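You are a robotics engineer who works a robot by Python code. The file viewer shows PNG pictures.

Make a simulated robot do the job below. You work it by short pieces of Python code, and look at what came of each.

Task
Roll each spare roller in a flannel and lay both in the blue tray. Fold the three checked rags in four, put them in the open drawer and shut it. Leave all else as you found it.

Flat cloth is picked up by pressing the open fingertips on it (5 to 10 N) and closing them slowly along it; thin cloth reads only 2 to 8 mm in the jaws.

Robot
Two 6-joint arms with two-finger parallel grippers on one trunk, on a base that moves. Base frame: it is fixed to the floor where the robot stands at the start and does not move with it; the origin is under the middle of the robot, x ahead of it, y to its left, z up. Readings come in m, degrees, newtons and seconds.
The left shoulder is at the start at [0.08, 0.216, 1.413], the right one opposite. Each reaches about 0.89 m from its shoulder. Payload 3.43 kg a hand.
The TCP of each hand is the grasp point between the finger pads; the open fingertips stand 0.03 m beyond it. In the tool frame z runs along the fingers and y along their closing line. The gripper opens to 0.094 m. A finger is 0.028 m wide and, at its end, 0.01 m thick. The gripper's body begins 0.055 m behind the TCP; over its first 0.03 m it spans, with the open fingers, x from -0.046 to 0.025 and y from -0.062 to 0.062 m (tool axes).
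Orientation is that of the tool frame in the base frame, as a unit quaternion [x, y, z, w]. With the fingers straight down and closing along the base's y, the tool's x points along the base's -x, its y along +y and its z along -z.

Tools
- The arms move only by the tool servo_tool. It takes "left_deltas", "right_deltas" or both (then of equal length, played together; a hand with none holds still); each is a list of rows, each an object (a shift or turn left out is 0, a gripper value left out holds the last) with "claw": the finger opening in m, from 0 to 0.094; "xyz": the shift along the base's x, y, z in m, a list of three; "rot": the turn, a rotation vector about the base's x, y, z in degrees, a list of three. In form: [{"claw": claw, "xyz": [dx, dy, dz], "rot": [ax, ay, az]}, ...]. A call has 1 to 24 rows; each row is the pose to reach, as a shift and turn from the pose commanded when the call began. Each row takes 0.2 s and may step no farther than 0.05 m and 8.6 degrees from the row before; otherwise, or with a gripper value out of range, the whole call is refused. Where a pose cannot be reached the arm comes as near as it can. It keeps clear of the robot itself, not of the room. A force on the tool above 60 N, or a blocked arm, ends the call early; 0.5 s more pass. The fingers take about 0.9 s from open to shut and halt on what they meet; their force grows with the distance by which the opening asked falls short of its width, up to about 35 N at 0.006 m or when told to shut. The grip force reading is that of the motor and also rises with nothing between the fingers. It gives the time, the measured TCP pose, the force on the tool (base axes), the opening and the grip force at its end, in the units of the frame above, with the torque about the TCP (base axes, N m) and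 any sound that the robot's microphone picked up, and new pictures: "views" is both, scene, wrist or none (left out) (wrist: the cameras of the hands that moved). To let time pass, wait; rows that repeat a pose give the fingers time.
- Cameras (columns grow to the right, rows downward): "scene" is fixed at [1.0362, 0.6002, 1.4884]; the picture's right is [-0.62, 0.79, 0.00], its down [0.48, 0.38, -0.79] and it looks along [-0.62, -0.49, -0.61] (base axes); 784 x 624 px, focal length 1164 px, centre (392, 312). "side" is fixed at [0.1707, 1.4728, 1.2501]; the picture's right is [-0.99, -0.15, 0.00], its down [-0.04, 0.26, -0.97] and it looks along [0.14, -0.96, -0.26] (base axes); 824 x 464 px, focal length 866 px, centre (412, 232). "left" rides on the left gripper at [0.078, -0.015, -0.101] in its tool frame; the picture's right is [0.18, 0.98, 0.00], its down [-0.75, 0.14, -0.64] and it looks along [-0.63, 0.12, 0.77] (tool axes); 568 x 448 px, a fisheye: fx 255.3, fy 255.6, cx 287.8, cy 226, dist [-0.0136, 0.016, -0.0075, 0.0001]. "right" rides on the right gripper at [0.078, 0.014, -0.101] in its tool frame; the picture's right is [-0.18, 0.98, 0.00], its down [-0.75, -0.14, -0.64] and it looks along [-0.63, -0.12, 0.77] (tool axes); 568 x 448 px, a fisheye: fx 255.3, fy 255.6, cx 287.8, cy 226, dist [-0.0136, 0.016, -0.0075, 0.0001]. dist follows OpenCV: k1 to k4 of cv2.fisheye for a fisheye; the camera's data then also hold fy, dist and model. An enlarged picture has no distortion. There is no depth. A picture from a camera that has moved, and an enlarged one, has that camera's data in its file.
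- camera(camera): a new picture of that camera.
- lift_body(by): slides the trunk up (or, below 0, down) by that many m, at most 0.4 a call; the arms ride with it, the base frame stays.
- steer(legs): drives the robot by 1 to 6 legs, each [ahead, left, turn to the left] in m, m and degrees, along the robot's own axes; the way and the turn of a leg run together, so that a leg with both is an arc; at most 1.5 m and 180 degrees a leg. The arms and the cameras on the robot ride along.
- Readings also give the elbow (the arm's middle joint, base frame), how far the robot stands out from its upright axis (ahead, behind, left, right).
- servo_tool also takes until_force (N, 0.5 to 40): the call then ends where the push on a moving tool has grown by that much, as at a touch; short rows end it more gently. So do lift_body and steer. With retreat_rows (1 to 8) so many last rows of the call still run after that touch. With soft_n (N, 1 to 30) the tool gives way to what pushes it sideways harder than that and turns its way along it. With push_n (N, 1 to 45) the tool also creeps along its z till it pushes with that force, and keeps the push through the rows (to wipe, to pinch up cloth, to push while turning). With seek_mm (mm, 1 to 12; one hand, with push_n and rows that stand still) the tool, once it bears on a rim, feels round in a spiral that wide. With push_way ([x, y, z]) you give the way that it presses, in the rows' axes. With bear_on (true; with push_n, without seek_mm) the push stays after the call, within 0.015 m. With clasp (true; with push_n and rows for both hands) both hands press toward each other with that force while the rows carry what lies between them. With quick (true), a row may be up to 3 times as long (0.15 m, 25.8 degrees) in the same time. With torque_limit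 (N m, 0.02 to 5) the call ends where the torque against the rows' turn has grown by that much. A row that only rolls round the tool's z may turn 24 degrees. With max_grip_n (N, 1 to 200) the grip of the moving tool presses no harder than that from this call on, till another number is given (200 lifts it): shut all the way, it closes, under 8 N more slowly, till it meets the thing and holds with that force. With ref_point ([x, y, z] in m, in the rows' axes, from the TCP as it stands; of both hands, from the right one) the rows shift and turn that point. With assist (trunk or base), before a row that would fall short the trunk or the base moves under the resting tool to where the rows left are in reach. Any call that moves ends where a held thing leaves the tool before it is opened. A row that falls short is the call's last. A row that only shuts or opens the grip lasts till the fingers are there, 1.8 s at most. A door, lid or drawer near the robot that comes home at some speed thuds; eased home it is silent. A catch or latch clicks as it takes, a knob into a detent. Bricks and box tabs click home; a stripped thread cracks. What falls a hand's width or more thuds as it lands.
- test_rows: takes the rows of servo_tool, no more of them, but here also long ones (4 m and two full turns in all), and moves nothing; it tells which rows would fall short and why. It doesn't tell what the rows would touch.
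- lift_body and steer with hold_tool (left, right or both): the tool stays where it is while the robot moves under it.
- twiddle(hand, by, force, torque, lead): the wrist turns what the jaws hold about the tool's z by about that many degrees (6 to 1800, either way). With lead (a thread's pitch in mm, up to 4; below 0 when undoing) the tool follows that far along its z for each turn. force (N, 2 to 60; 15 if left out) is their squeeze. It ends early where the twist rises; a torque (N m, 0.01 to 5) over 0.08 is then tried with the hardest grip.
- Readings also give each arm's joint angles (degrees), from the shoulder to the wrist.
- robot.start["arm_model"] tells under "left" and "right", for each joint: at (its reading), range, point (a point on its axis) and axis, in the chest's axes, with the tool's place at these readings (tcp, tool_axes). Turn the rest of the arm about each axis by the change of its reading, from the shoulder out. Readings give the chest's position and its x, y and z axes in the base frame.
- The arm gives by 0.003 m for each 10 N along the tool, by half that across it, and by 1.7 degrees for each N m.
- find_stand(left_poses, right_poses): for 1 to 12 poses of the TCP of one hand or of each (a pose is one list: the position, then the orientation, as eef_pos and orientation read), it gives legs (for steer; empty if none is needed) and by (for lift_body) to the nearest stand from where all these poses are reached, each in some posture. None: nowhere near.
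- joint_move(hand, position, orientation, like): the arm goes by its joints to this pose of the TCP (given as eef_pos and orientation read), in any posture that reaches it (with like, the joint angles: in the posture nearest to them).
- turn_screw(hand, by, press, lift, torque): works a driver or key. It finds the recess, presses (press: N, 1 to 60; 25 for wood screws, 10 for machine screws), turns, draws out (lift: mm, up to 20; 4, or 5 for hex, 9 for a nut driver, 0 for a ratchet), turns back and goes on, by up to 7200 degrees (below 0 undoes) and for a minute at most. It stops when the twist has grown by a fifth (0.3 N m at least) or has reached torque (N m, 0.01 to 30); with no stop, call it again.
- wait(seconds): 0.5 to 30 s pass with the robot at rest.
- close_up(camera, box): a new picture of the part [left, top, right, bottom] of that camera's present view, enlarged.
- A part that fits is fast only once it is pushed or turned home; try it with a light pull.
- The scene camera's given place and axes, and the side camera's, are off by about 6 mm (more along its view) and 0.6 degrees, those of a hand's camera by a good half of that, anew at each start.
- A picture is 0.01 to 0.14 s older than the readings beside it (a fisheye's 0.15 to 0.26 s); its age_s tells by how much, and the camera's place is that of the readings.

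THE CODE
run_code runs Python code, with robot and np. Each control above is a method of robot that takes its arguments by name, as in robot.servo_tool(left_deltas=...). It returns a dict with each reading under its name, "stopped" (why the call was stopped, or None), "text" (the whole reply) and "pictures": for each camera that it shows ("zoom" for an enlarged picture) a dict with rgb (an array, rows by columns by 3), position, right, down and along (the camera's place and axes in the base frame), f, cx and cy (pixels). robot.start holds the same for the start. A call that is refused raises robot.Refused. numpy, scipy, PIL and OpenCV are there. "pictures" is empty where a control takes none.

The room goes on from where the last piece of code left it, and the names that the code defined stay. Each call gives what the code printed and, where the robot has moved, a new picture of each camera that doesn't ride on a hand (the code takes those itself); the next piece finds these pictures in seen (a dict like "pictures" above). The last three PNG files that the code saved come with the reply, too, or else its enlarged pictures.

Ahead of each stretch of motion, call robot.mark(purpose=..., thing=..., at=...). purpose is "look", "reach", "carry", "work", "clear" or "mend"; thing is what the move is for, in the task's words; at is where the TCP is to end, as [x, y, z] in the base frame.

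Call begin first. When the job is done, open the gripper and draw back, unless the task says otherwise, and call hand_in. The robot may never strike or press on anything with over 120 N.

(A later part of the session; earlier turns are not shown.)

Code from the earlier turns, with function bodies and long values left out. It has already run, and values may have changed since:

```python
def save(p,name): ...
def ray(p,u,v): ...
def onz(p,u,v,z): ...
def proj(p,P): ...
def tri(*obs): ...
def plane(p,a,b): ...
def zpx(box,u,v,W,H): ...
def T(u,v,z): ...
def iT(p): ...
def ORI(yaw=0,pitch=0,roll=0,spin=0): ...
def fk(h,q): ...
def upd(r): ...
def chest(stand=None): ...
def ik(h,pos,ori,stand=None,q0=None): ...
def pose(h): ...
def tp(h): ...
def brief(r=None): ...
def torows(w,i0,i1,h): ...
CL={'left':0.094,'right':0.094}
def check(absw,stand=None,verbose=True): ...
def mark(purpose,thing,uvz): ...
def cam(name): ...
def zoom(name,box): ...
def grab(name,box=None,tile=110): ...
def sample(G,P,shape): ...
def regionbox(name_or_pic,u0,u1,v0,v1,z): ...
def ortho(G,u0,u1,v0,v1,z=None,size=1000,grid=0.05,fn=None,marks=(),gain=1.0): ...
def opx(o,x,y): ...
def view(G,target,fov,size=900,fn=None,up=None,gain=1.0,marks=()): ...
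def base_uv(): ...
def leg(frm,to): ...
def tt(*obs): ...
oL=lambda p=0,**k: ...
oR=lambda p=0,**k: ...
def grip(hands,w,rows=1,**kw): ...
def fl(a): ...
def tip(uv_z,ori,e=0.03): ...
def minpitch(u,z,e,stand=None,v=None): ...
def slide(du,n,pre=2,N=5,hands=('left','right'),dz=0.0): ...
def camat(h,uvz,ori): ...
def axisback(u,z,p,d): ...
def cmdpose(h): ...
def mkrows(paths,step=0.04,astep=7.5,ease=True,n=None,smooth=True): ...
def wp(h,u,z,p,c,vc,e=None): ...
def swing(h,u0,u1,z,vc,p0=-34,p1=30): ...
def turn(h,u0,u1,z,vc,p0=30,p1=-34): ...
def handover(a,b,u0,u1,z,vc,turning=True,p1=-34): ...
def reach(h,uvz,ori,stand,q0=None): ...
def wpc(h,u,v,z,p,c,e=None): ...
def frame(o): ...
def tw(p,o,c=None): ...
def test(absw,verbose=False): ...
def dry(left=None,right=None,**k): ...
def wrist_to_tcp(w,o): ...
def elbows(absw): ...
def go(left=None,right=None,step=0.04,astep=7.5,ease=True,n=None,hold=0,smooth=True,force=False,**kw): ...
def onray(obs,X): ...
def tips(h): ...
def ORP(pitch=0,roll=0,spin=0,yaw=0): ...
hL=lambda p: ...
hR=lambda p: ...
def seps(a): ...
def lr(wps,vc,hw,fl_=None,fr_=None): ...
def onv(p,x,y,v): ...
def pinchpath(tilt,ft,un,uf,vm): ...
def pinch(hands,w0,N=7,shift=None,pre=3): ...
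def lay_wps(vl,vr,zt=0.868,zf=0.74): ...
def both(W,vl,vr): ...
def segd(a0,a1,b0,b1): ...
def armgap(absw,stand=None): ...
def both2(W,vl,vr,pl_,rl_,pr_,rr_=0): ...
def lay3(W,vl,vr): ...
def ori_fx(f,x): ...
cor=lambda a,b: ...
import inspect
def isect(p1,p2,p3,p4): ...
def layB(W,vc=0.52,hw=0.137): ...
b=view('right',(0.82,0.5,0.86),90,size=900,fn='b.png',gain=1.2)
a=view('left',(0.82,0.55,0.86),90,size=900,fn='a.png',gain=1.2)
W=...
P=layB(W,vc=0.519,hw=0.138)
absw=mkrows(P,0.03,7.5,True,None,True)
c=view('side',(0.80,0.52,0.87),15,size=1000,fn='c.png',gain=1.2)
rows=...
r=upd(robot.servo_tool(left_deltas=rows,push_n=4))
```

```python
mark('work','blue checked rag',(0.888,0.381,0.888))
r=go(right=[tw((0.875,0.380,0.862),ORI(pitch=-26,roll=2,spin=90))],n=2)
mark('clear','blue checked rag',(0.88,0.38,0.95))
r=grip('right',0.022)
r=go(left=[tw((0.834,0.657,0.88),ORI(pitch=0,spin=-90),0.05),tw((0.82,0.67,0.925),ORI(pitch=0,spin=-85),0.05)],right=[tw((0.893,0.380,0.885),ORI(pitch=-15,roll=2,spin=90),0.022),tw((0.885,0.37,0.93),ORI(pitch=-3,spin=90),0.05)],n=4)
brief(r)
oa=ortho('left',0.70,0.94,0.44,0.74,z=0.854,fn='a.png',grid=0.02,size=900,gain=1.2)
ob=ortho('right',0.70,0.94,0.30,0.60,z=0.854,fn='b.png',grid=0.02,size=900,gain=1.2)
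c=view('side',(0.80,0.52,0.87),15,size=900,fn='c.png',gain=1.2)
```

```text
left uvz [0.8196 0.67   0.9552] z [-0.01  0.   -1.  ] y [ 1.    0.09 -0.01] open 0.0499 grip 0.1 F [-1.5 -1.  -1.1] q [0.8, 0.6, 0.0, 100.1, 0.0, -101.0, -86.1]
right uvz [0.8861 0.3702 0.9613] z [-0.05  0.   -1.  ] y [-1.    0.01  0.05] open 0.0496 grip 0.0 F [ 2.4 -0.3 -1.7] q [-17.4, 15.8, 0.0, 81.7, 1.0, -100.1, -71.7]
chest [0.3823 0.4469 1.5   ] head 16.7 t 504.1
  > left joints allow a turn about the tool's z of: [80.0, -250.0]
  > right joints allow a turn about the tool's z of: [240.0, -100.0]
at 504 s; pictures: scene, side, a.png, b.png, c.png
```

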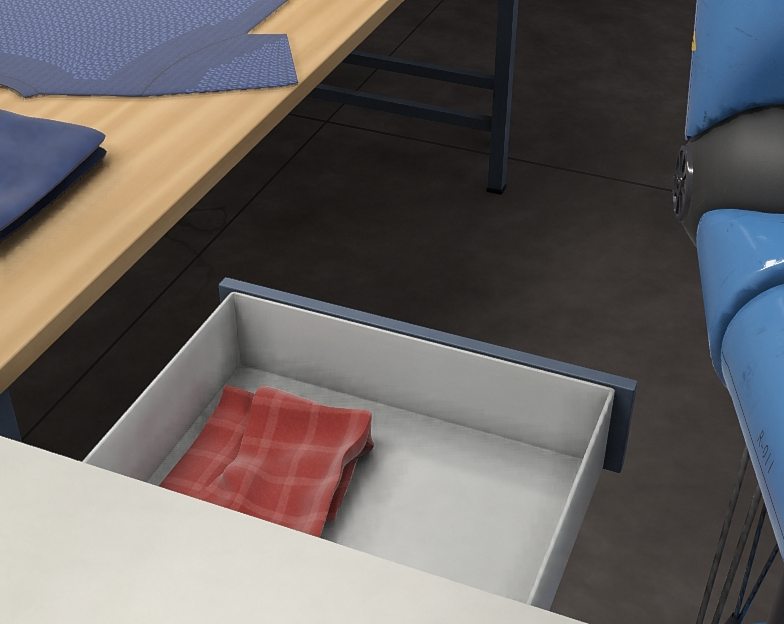

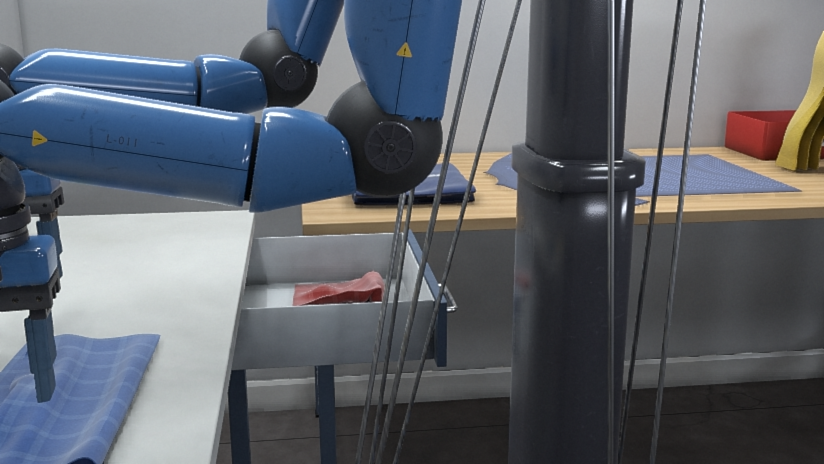

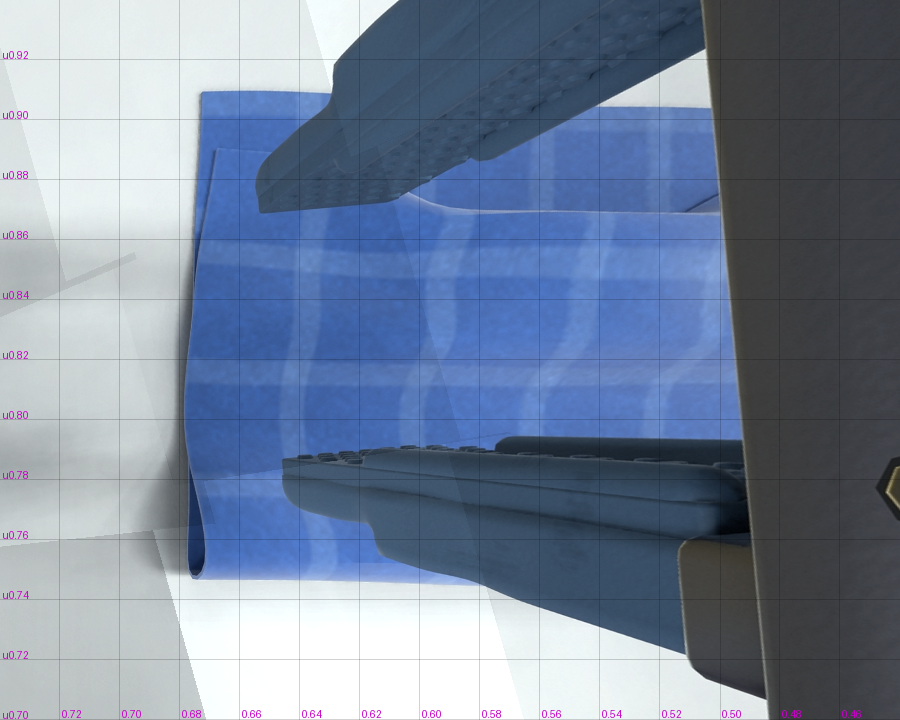

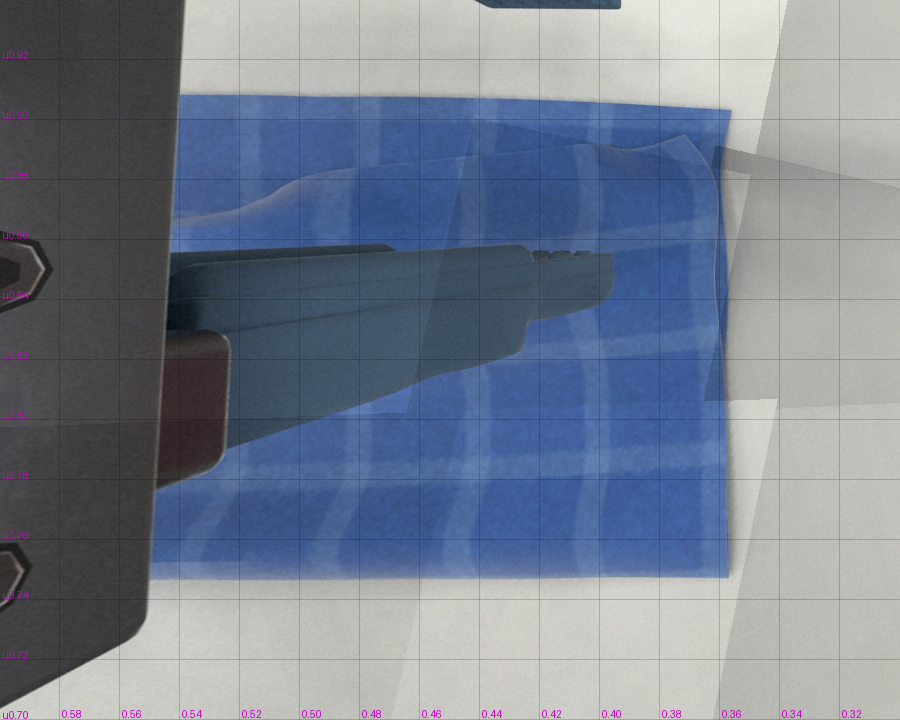

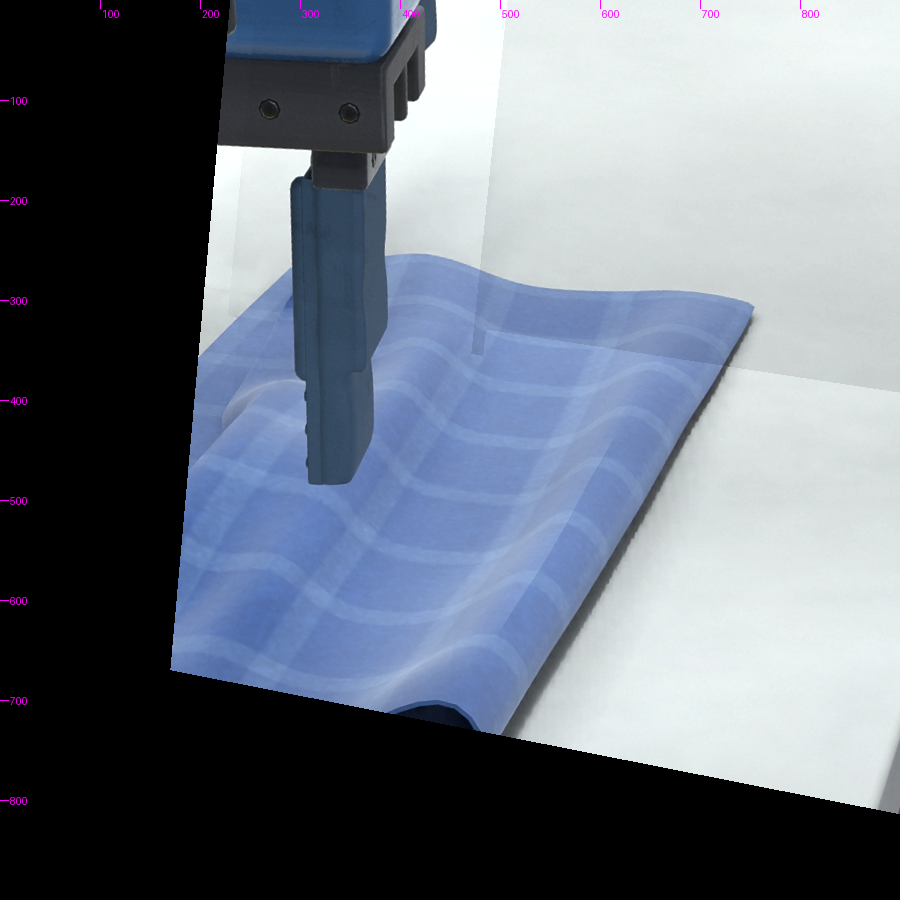

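```python
pn=(0.755,0.531);pf=(0.896,0.527)
WL=[tw((0.78,0.60,0.925),ORP(2,0,-40),0.046),tw((pn[0],pn[1],0.895),ORP(2,0,0),0.046)]
WR=[tw((0.895,0.44,0.925),ORP(0,0,140),0.05),tw((pf[0],pf[1],0.885),ORP(0,0,180),0.05)]
absw=mkrows({'left':WL,'right':WR},0.04,7.8,True,None,True);print(test(absw)['text']);print(armgap(absw));check(absw)
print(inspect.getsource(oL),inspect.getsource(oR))
```

```text
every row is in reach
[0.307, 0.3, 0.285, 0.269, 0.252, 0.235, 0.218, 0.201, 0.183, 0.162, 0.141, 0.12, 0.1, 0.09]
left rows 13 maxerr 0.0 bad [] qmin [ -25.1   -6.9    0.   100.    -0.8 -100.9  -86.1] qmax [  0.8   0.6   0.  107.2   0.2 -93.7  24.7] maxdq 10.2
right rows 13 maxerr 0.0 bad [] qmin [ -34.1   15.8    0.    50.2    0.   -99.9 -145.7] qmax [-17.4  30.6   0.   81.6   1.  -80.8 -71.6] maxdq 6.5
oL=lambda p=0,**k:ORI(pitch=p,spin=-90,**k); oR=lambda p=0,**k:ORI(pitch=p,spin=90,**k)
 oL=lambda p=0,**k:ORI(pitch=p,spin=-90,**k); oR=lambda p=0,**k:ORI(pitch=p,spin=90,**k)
at 504 s; pictures: scene, side
```

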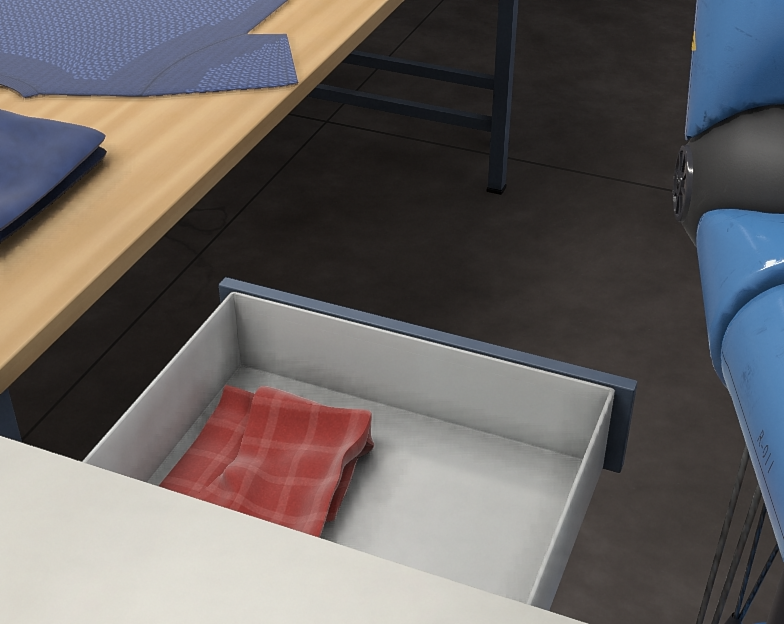

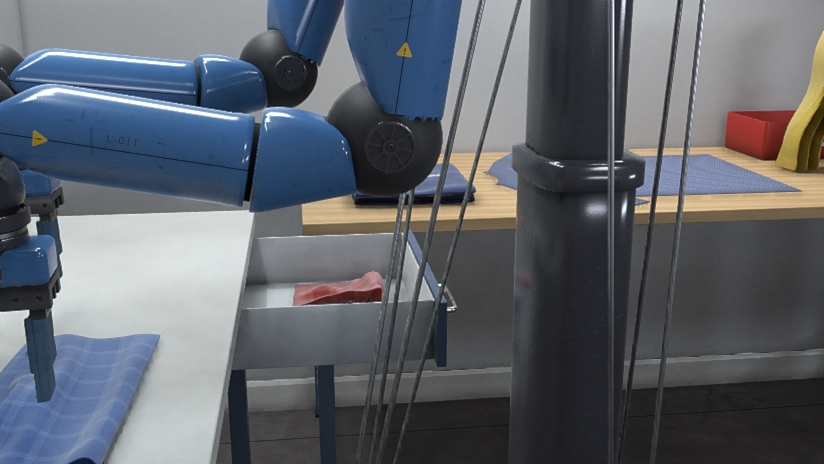

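```python
mark('reach','blue checked rag',(0.825,0.53,0.92))
r=go(left=WL,right=WR,step=0.04,astep=7.8)
brief(r)
oa=ortho('left',0.70,0.86,0.44,0.62,z=0.858,fn='a.png',grid=0.02,size=800,gain=1.2,marks=[pn])
ob=ortho('right',0.80,0.96,0.43,0.63,z=0.853,fn='b.png',grid=0.02,size=900,gain=1.3,marks=[pf])
b=view('right',(0.88,0.53,0.86),70,size=800,fn='c.png',gain=1.3)
```

```text
left uvz [0.7545 0.5313 0.9249] z [ 0.04  0.01 -1.  ] y [-0.    1.    0.01] open 0.0458 grip 0.1 F [-0.3  0.2 -0.7] q [-25.3, -6.6, 0.0, 102.2, -1.1, -93.9, 25.1]
right uvz [0.8967 0.528  0.9143] z [ 0.   -0.01 -1.  ] y [ 0.01 -1.    0.01] open 0.0496 grip 0.0 F [ 1.5  0.9 -0.5] q [-34.3, 30.7, 0.0, 50.1, -0.5, -80.8, -145.8]
chest [0.3833 0.4474 1.4999] head 16.7 t 507.1
  > left joints allow a turn about the tool's z of: [190.0, -140.0]
  > right joints allow a turn about the tool's z of: [310.0, -20.0]
at 507 s; pictures: scene, side, a.png, b.png, c.png
```

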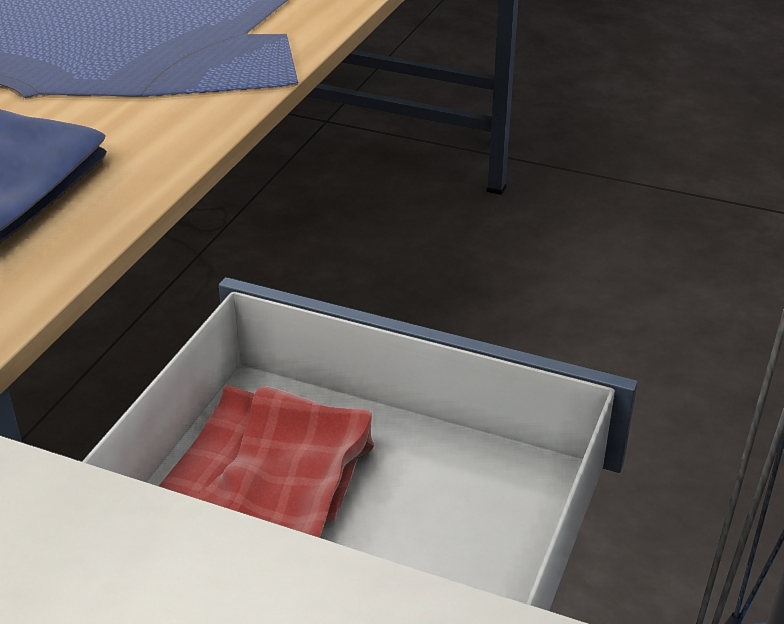

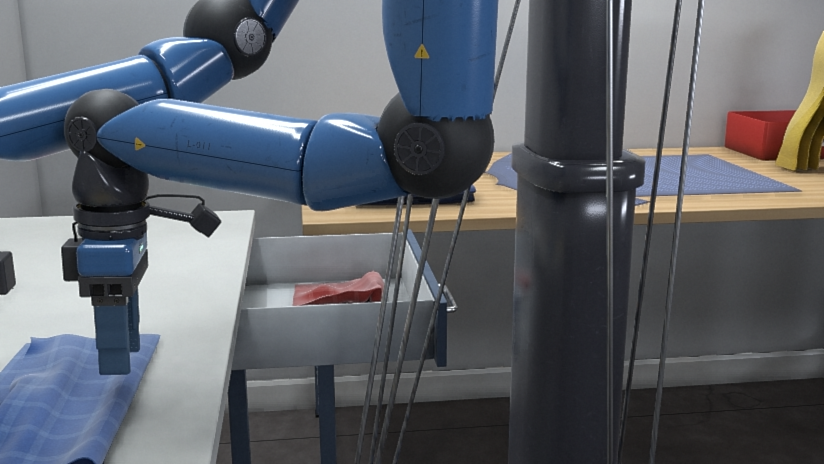

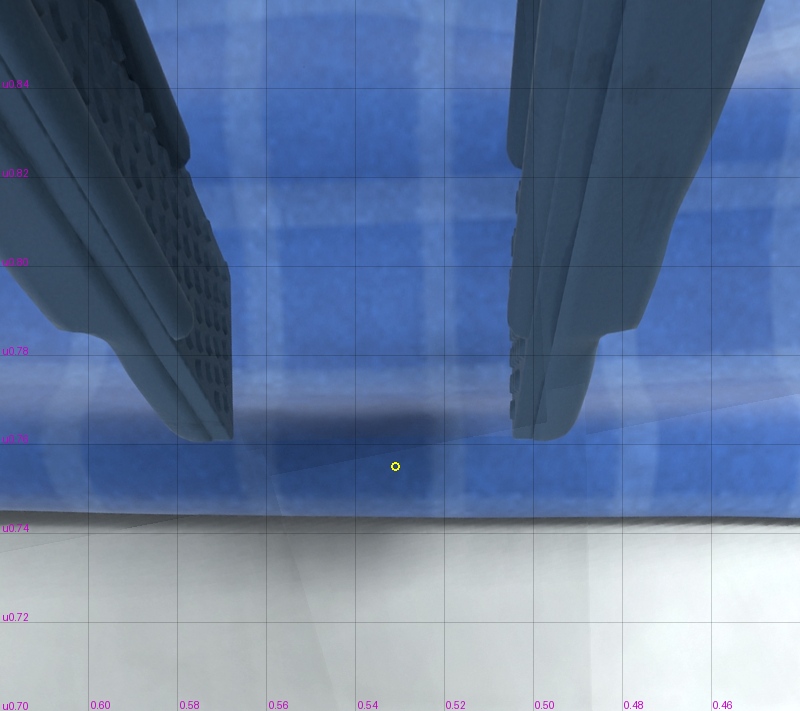

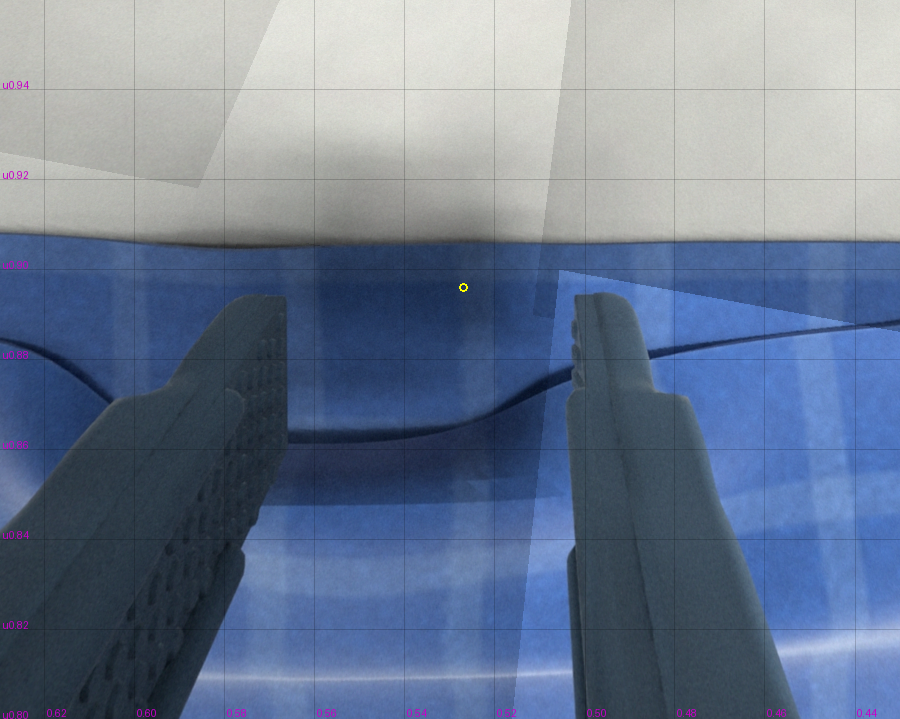

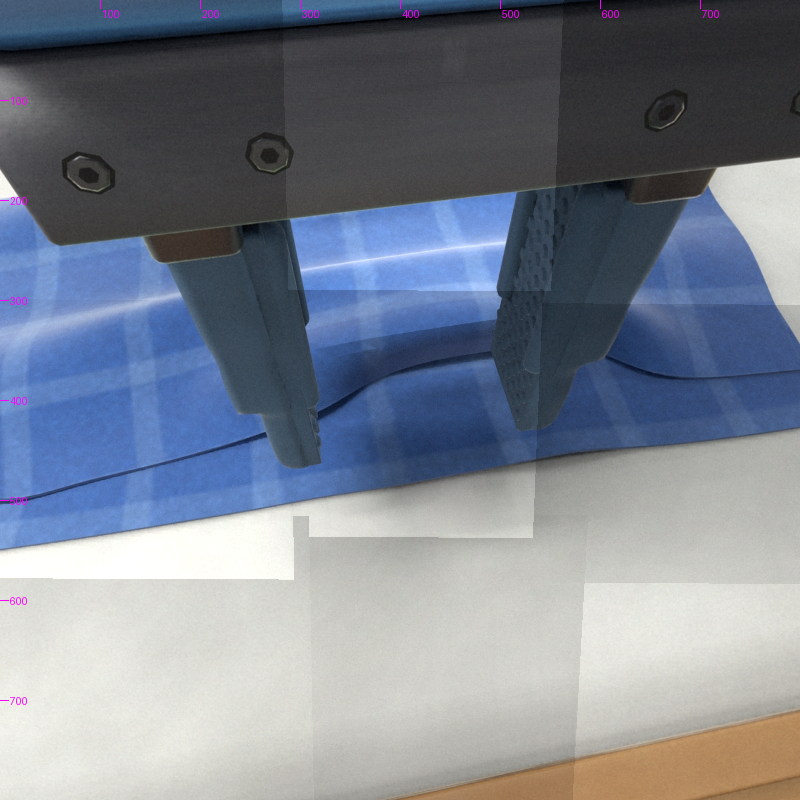

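```python
pn=(0.754,0.529);pf=(0.896,0.526)
mark('reach','blue checked rag',(0.825,0.53,0.883))
r=go(left=[tw((pn[0],pn[1],0.858),ORP(2,0,0),0.046)],right=[tw((pf[0],pf[1],0.855),ORP(0,0,180),0.05)],step=0.02)
rows=lambda w0:[{'xyz':[0,0,-0.002]},{'xyz':[0,0,-0.004]},{'xyz':[0,0,-0.004]}]+[{'claw':float(w),'xyz':[0,0,-0.004]} for w in np.linspace(w0,0.028,4)[1:]]
r=upd(robot.servo_tool(left_deltas=rows(0.046),right_deltas=rows(0.05),push_n=7,max_grip_n=200));CL['left']=CL['right']=0.028
brief(r)
a=view('left',(pn[0],pn[1],0.86),50,size=800,fn='a.png',gain=1.3)
b=view('right',(pf[0],pf[1],0.86),50,size=800,fn='b.png',gain=1.3)
```

```text
left uvz [0.753  0.5283 0.8817] z [ 0.04 -0.01 -1.  ] y [ 0.    1.   -0.01] open 0.0275 grip 0.0 F [ 0.3 -1.   6.5] q [-25.4, -6.1, 0.0, 93.8, -0.6, -85.7, 24.9]
right uvz [0.8966 0.5264 0.8815] z [ 0.  0. -1.] y [ 0. -1. -0.] open 0.0252 grip 2.1 F [0.5 0.6 8.3] q [-33.9, 34.1, 0.0, 37.7, 0.1, -71.5, -145.9]
chest [0.3811 0.4467 1.5   ] head 16.7 t 511.8
  > left joints allow a turn about the tool's z of: [190.0, -140.0]
  > right joints allow a turn about the tool's z of: [310.0, -20.0]
at 512 s; pictures: scene, side, a.png, b.png
```

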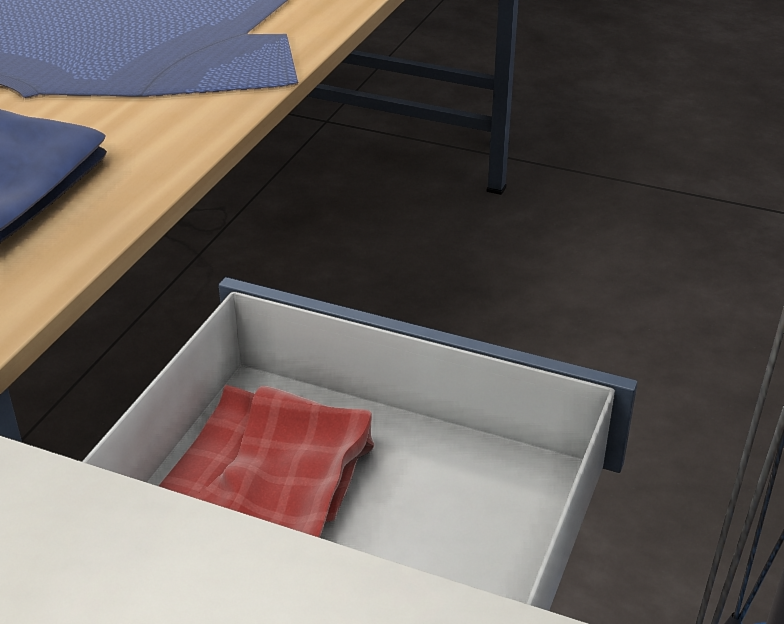

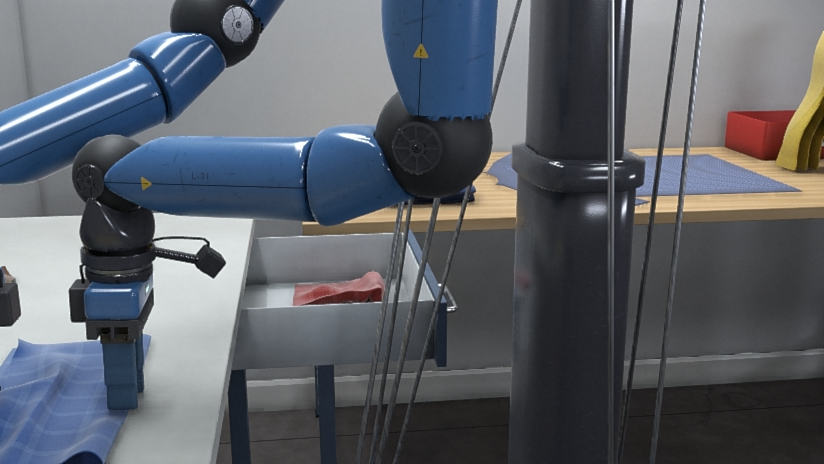

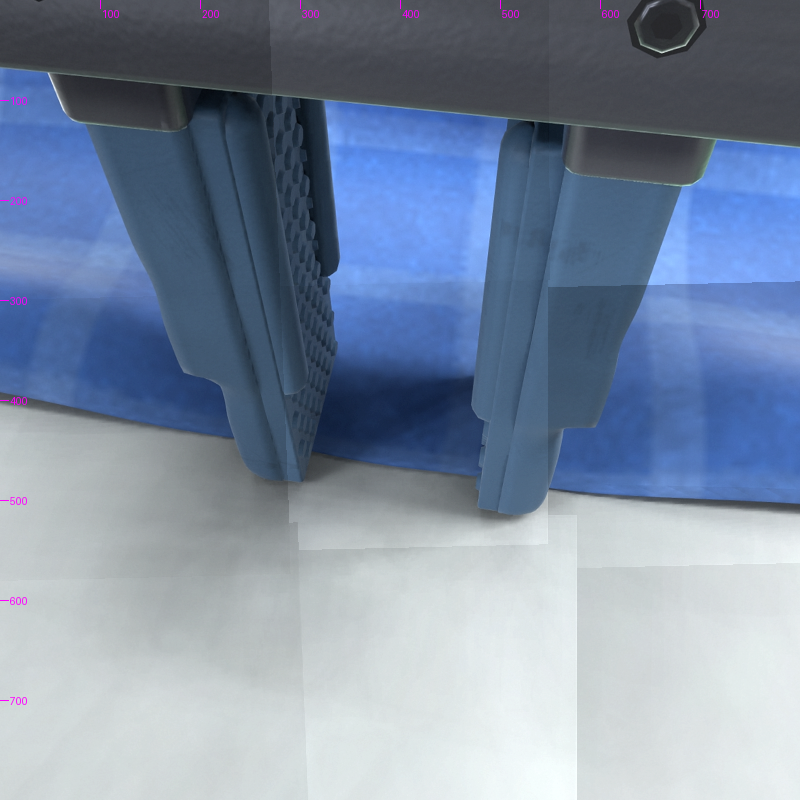

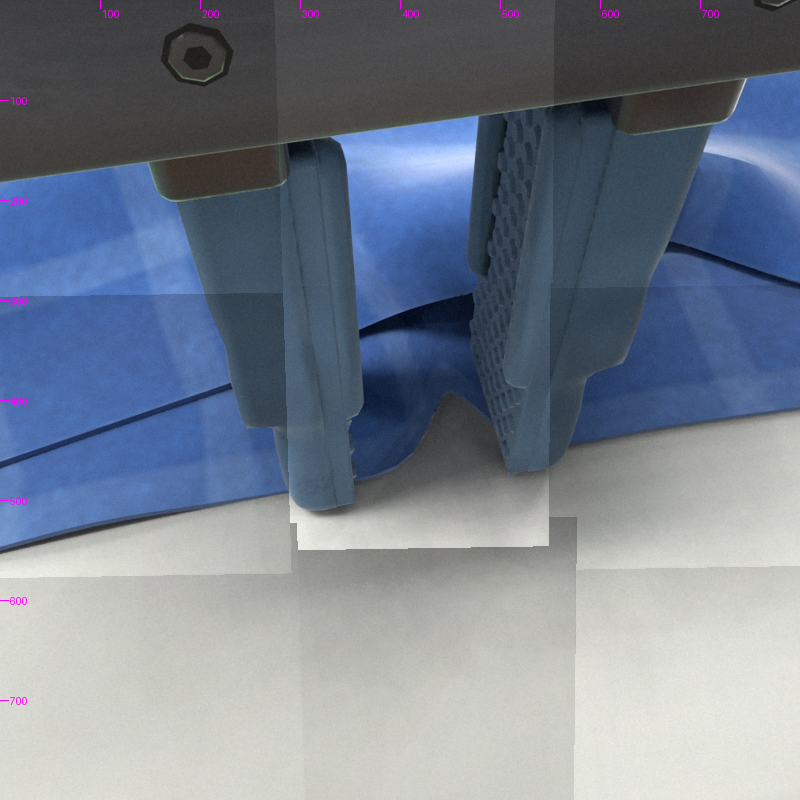

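```python
mark('mend','blue checked rag',(0.825,0.53,0.90))
r=upd(robot.servo_tool(right_deltas=[{'claw':w} for w in (0.038,0.048,0.056,0.056)],push_n=5));CL['right']=0.056
pn=(0.758,0.530);pf=(0.897,0.526)
r=go(left=[tw((0.754,0.529,0.868),ORP(2,0,0),0.028),tw((pn[0],pn[1],0.882),ORP(1,0,0),0.08)],right=[tw((0.896,0.526,0.864),ORP(0,0,180),0.056),tw((pf[0],pf[1],0.872),ORP(0,0,180),0.09)],n=4)
brief(r)
oa=ortho('left',0.70,0.86,0.44,0.62,z=0.858,fn='a.png',grid=0.02,size=800,gain=1.2,marks=[pn])
ob=ortho('right',0.80,0.96,0.43,0.63,z=0.853,fn='b.png',grid=0.02,size=900,gain=1.3,marks=[pf])
```

```text
left uvz [0.7577 0.5301 0.9118] z [ 0.02  0.   -1.  ] y [-0.  1.  0.] open 0.0795 grip 0.1 F [-1.2 -0.6 -1.1] q [-24.8, -5.4, 0.0, 98.7, -0.5, -92.5, 24.7]
right uvz [0.8964 0.5253 0.8998] z [-0.    0.01 -1.  ] y [ 0.   -1.   -0.01] open 0.0899 grip 0.1 F [ 2.9  0.7 -0.7] q [-33.7, 31.4, 0.0, 46.0, 0.4, -77.3, -146.2]
chest [0.3827 0.447  1.5   ] head 16.7 t 515.0
  > left joints allow a turn about the tool's z of: [190.0, -140.0]
  > right joints allow a turn about the tool's z of: [310.0, -20.0]
at 515 s; pictures: scene, side, a.png, b.png
```

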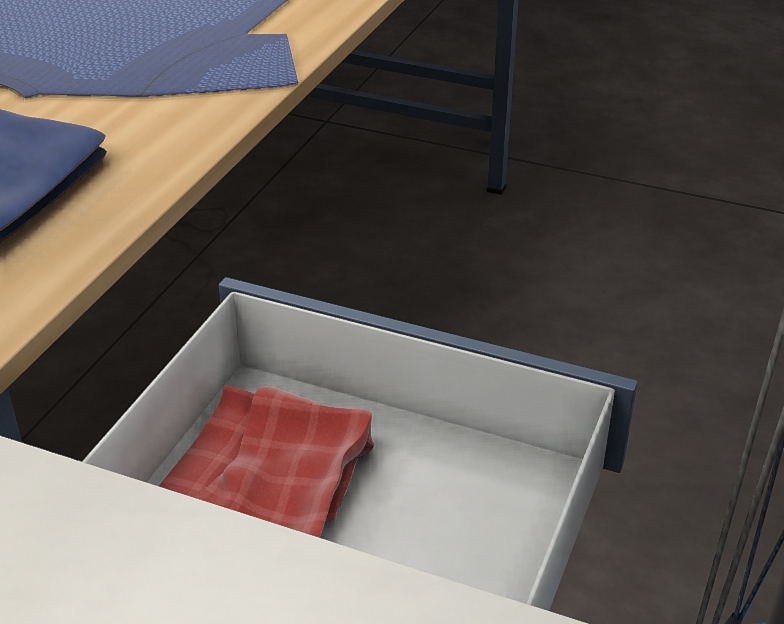

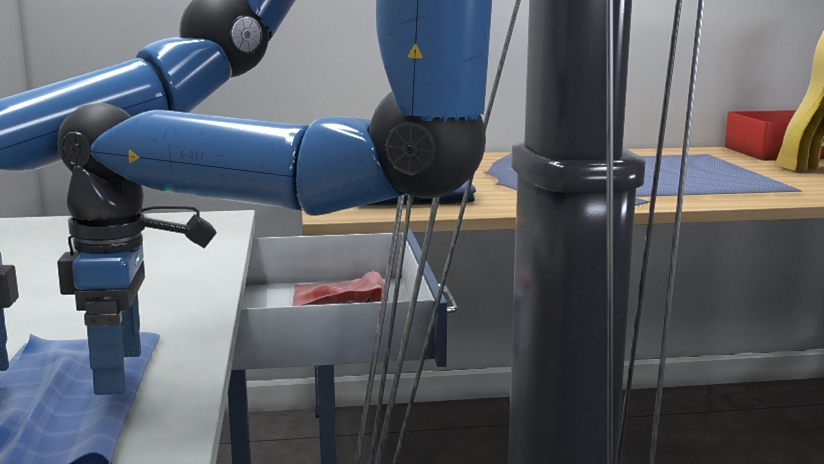

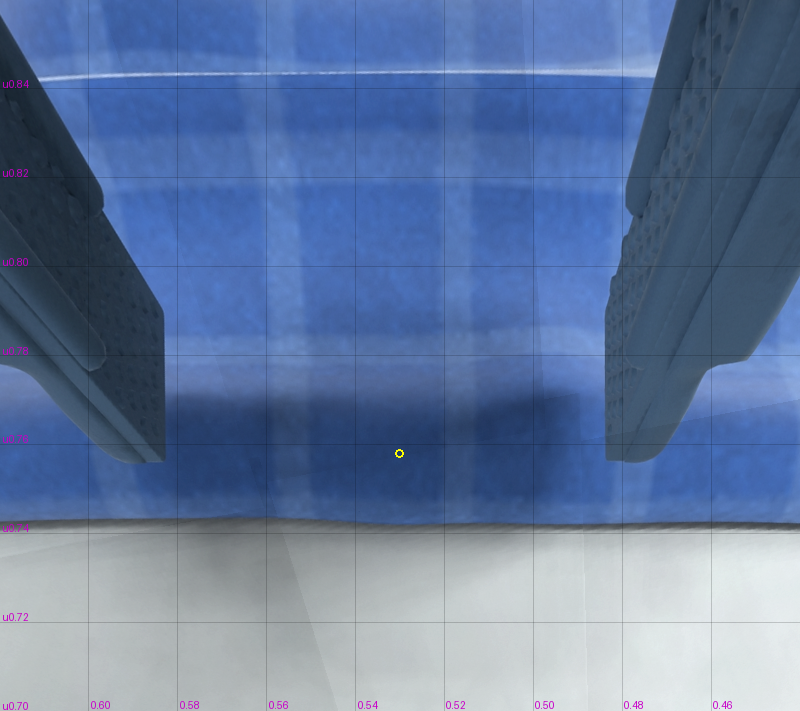

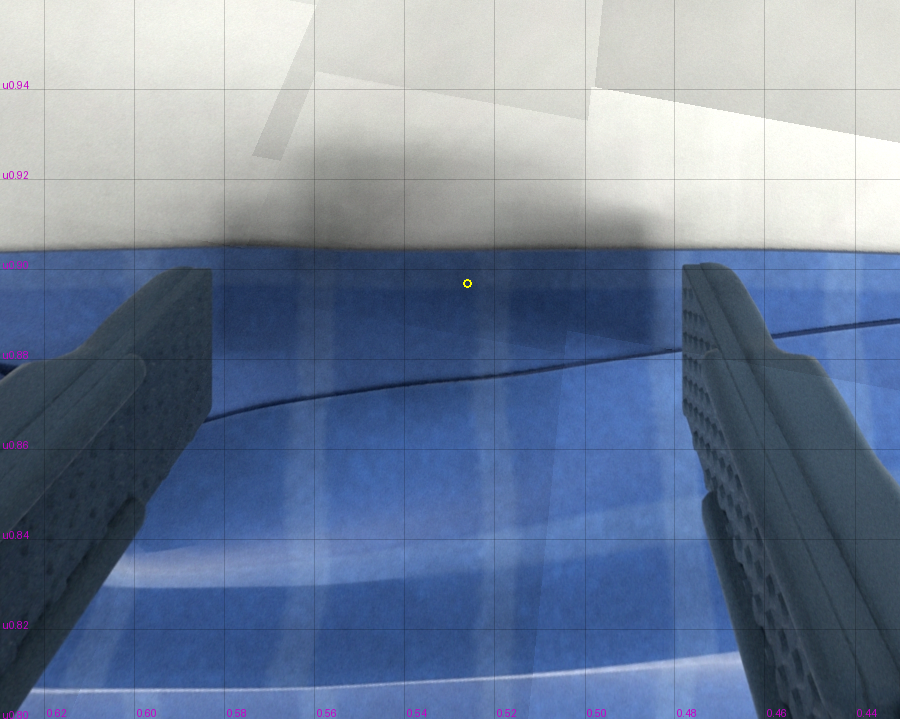

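```python
pn=(0.756,0.533);pf=(0.895,0.524)
mark('mend','blue checked rag',(0.825,0.53,0.883))
r=go(left=[tw((pn[0],pn[1],0.872),ORP(1,0,0),0.07),tw((pn[0],pn[1],0.857),ORP(1,0,0),0.07)],right=[tw((pf[0],pf[1],0.864),ORP(0,0,180),0.09),tw((pf[0],pf[1],0.855),ORP(0,0,180),0.09)],n=3)
rows=lambda w0,w1:[{'xyz':[0,0,-0.002]},{'xyz':[0,0,-0.004]},{'xyz':[0,0,-0.004]}]+[{'claw':float(w),'xyz':[0,0,-0.004]} for w in np.linspace(w0,w1,5)[1:]]
r=upd(robot.servo_tool(left_deltas=rows(0.07,0.042),right_deltas=rows(0.09,0.06),push_n=8,max_grip_n=200));CL['left']=0.042;CL['right']=0.06
brief(r)
a=view('left',(pn[0],pn[1],0.86),55,size=800,fn='a.png',gain=1.3)
b=view('right',(pf[0],pf[1],0.86),55,size=800,fn='b.png',gain=1.3)
```

```text
left uvz [0.7557 0.5329 0.8817] z [ 0.02 -0.   -1.  ] y [-0.  1. -0.] open 0.0415 grip 0.0 F [-0.5 -0.6  9. ] q [-24.2, -5.4, 0.0, 93.2, -0.2, -86.7, 24.0]
right uvz [0.8963 0.5248 0.882 ] z [ 0.   -0.01 -1.  ] y [ 0.   -1.    0.01] open 0.0606 grip 0.2 F [ 2.9 -0.   7.8] q [-33.9, 34.1, 0.0, 37.7, -0.4, -72.0, -145.8]
chest [0.3812 0.4468 1.5   ] head 16.7 t 519.8
  > left joints allow a turn about the tool's z of: [190.0, -140.0]
  > right joints allow a turn about the tool's z of: [310.0, -20.0]
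at 520 s; pictures: scene, side, a.png, b.png
```

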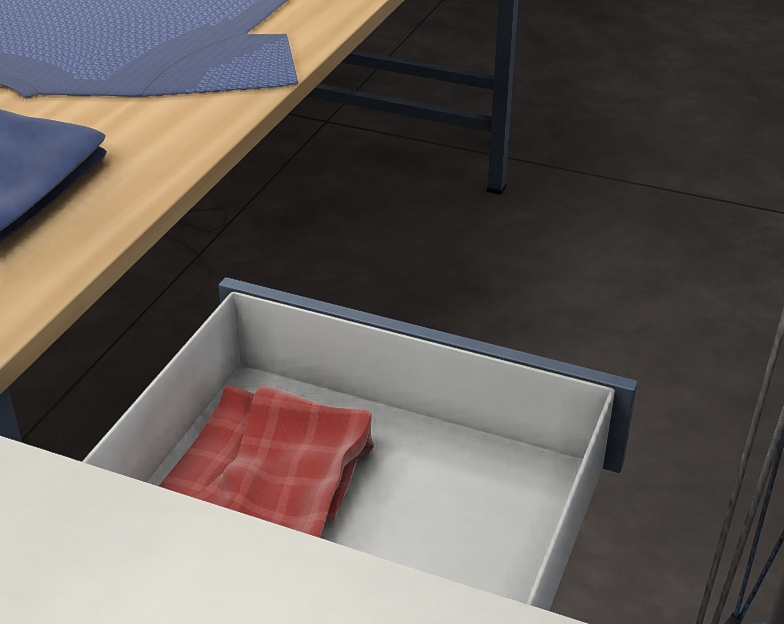

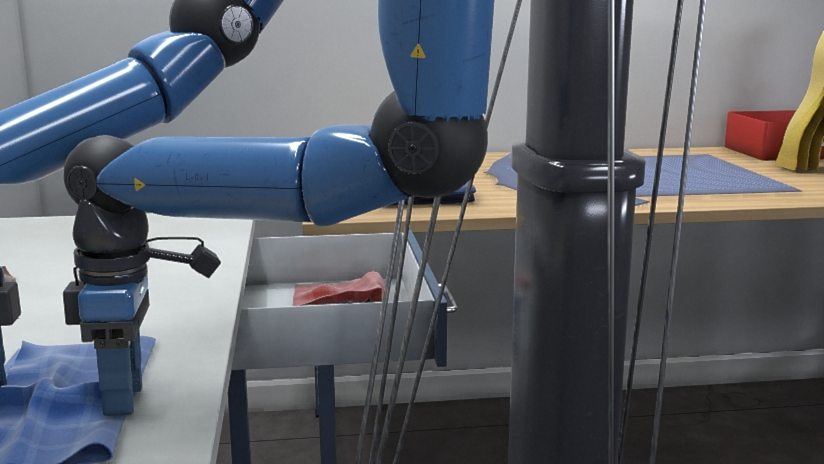

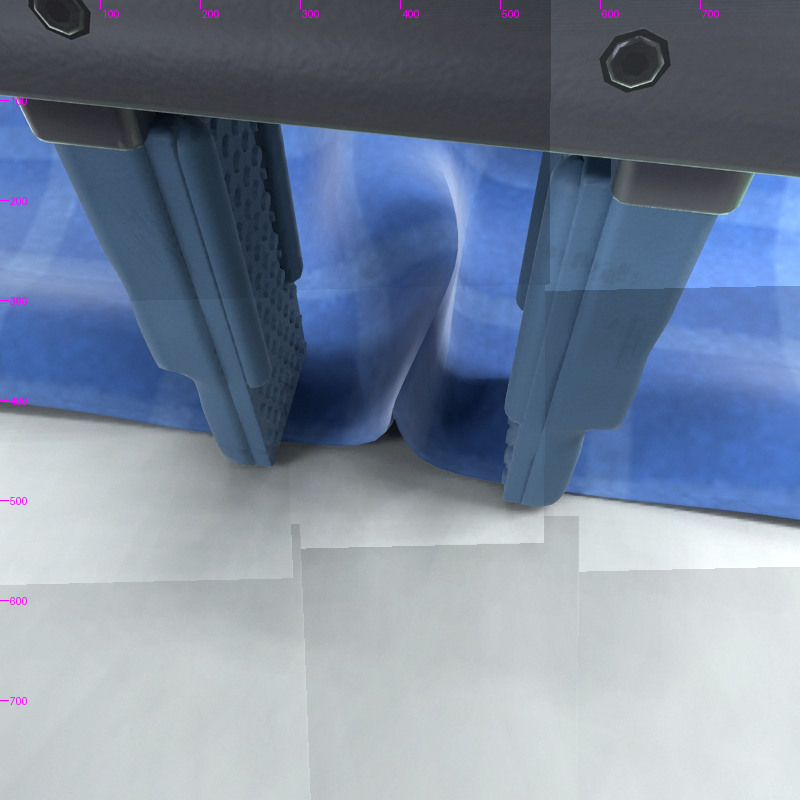

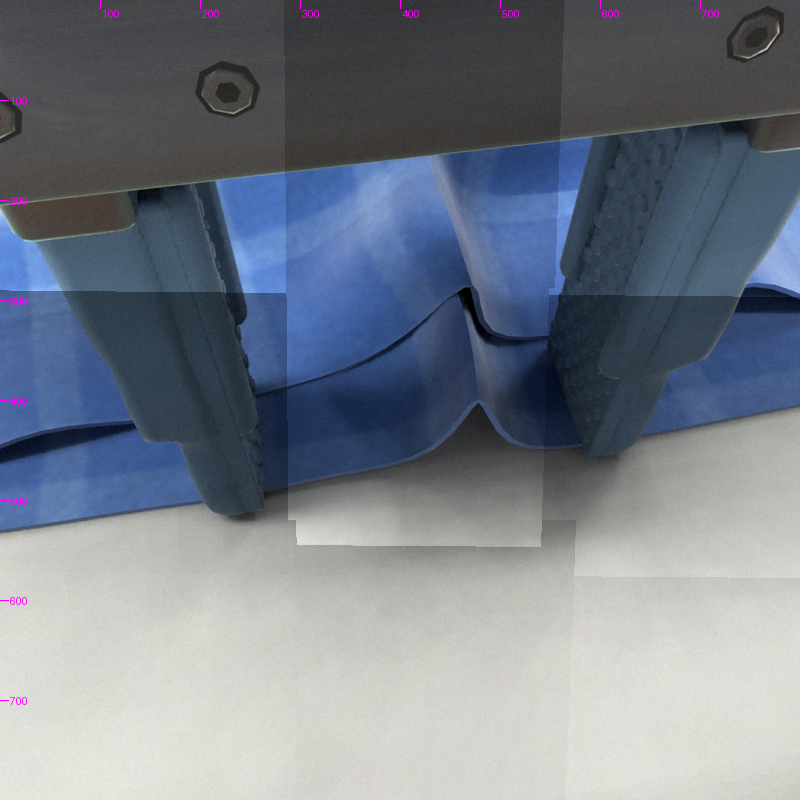

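```python
L=[{'claw':float(w)} for w in (0.034,0.028,0.022,0.016,0.012,0,0,0)]
R=[{'claw':float(w),'xyz':fl(T(0,dv,0))} for w,dv in zip((0.05,0.04,0.031,0.022,0.013,0,0,0),(0.002,0.004,0.005,0.005,0.005,0.005,0.005,0.005))]
r=upd(robot.servo_tool(left_deltas=L,right_deltas=R,push_n=6,max_grip_n=200));CL['left']=CL['right']=0.0
brief(r)
a=view('left',(pn[0],pn[1],0.86),55,size=800,fn='a.png',gain=1.3)
b=view('right',(pf[0],pf[1],0.86),55,size=800,fn='b.png',gain=1.3)
```

```text
left uvz [0.7559 0.5328 0.8818] z [ 0.02 -0.   -1.  ] y [ 0.  1. -0.] open 0.0038 grip 11.1 F [-1.1  0.5  6.2] q [-24.4, -5.3, 0.0, 93.1, -0.4, -86.9, 23.9]
right uvz [0.8956 0.5291 0.8821] z [-0.01  0.   -1.  ] y [ 0. -1. -0.] open 0.0026 grip 8.3 F [-0.2  1.3  6.3] q [-34.1, 34.9, 0.0, 36.3, 0.4, -71.6, -146.0]
chest [0.3814 0.4471 1.5   ] head 16.7 t 527.2
  > left joints allow a turn about the tool's z of: [190.0, -140.0]
  > right joints allow a turn about the tool's z of: [310.0, -20.0]
at 527 s; pictures: scene, side, a.png, b.png
```

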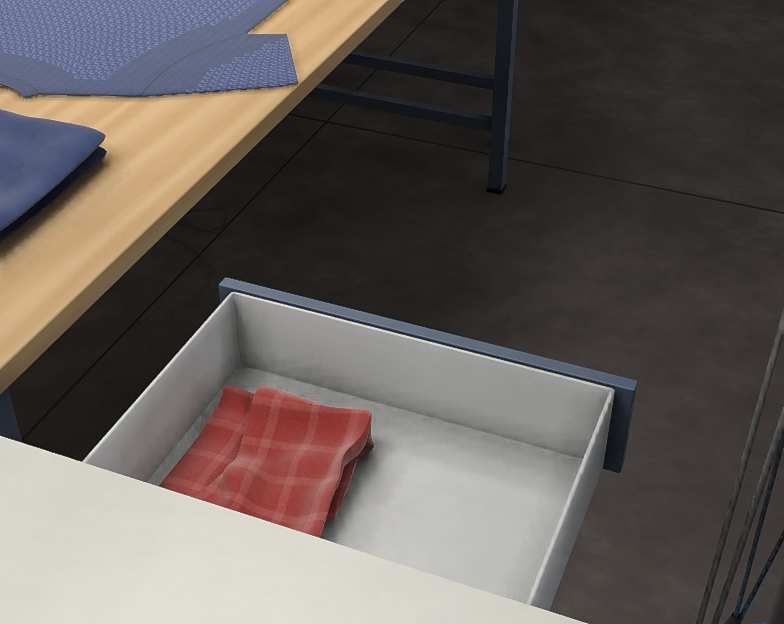

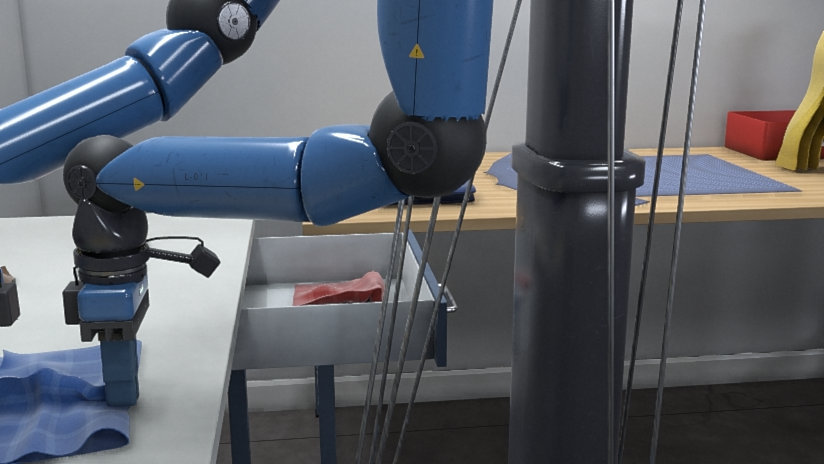

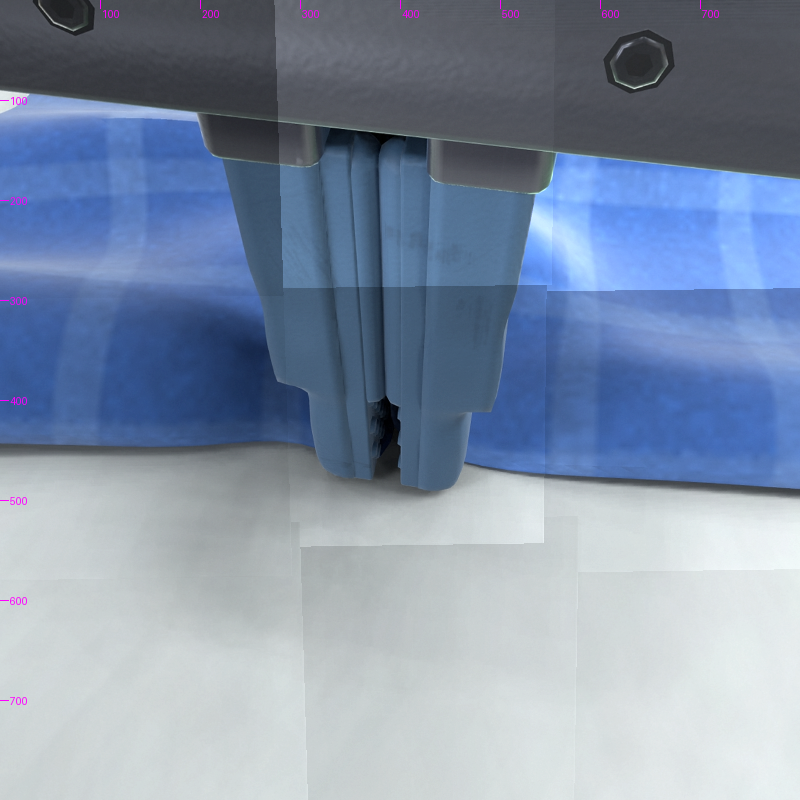

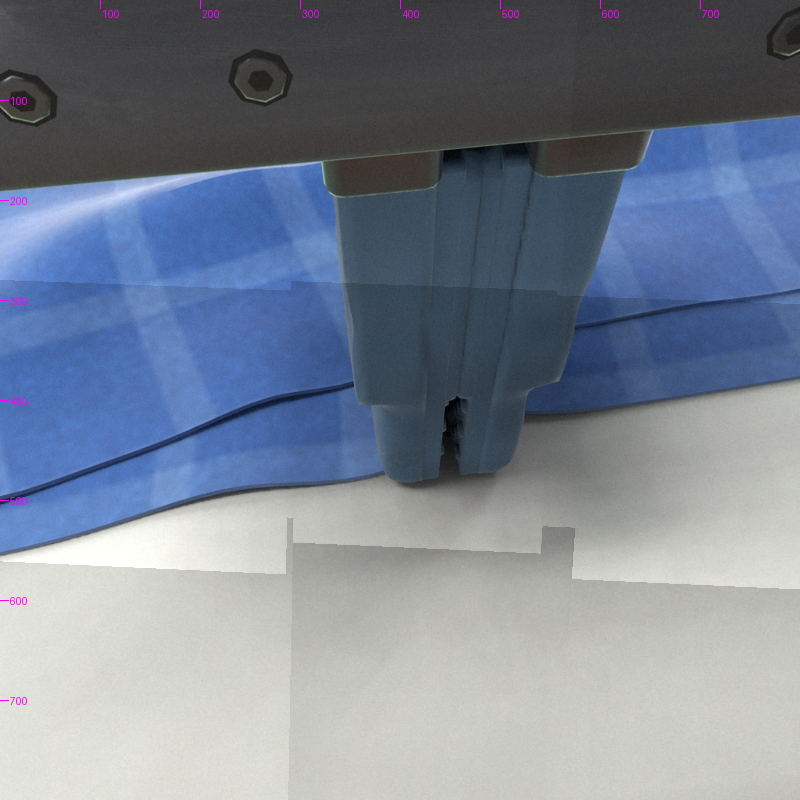

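```python
mark('work','blue checked rag',(0.825,0.53,1.045))
r=go(left=[tw((0.757,0.533,0.92),ORP(5,0,0)),tw((0.757,0.532,1.015),ORP(10,0,0))],right=[tw((0.895,0.530,0.92),ORP(1,0,180)),tw((0.895,0.531,1.015),ORP(3,0,180))],step=0.03)
brief(r)
a=view('left',(0.78,0.53,0.93),75,size=800,fn='a.png',gain=1.3)
b=view('right',(0.87,0.53,0.93),75,size=800,fn='b.png',gain=1.3)
c=view('side',(0.80,0.53,0.94),16,size=900,fn='c.png',gain=1.2)
```

```text
left uvz [0.7511 0.5331 1.0437] z [ 0.17  0.   -0.99] y [-0.01  1.   -0.  ] open 0.0038 grip 10.3 F [-0.4 -0.6 -1.8] q [-27.4, -8.2, 0.0, 124.9, -4.7, -108.0, 25.7]
right uvz [0.8934 0.5302 1.0444] z [ 0.06 -0.   -1.  ] y [-0. -1. -0.] open 0.0026 grip 8.3 F [ 1.5  1.5 -1.4] q [-35.3, 27.2, 0.0, 79.4, -1.9, -103.9, -144.9]
chest [0.3834 0.4471 1.4999] head 16.7 t 529.0
  > left joints allow a turn about the tool's z of: [190.0, -50.0]
  > right joints allow a turn about the tool's z of: [310.0, -20.0]
at 532 s; pictures: scene, side, a.png, b.png, c.png
```

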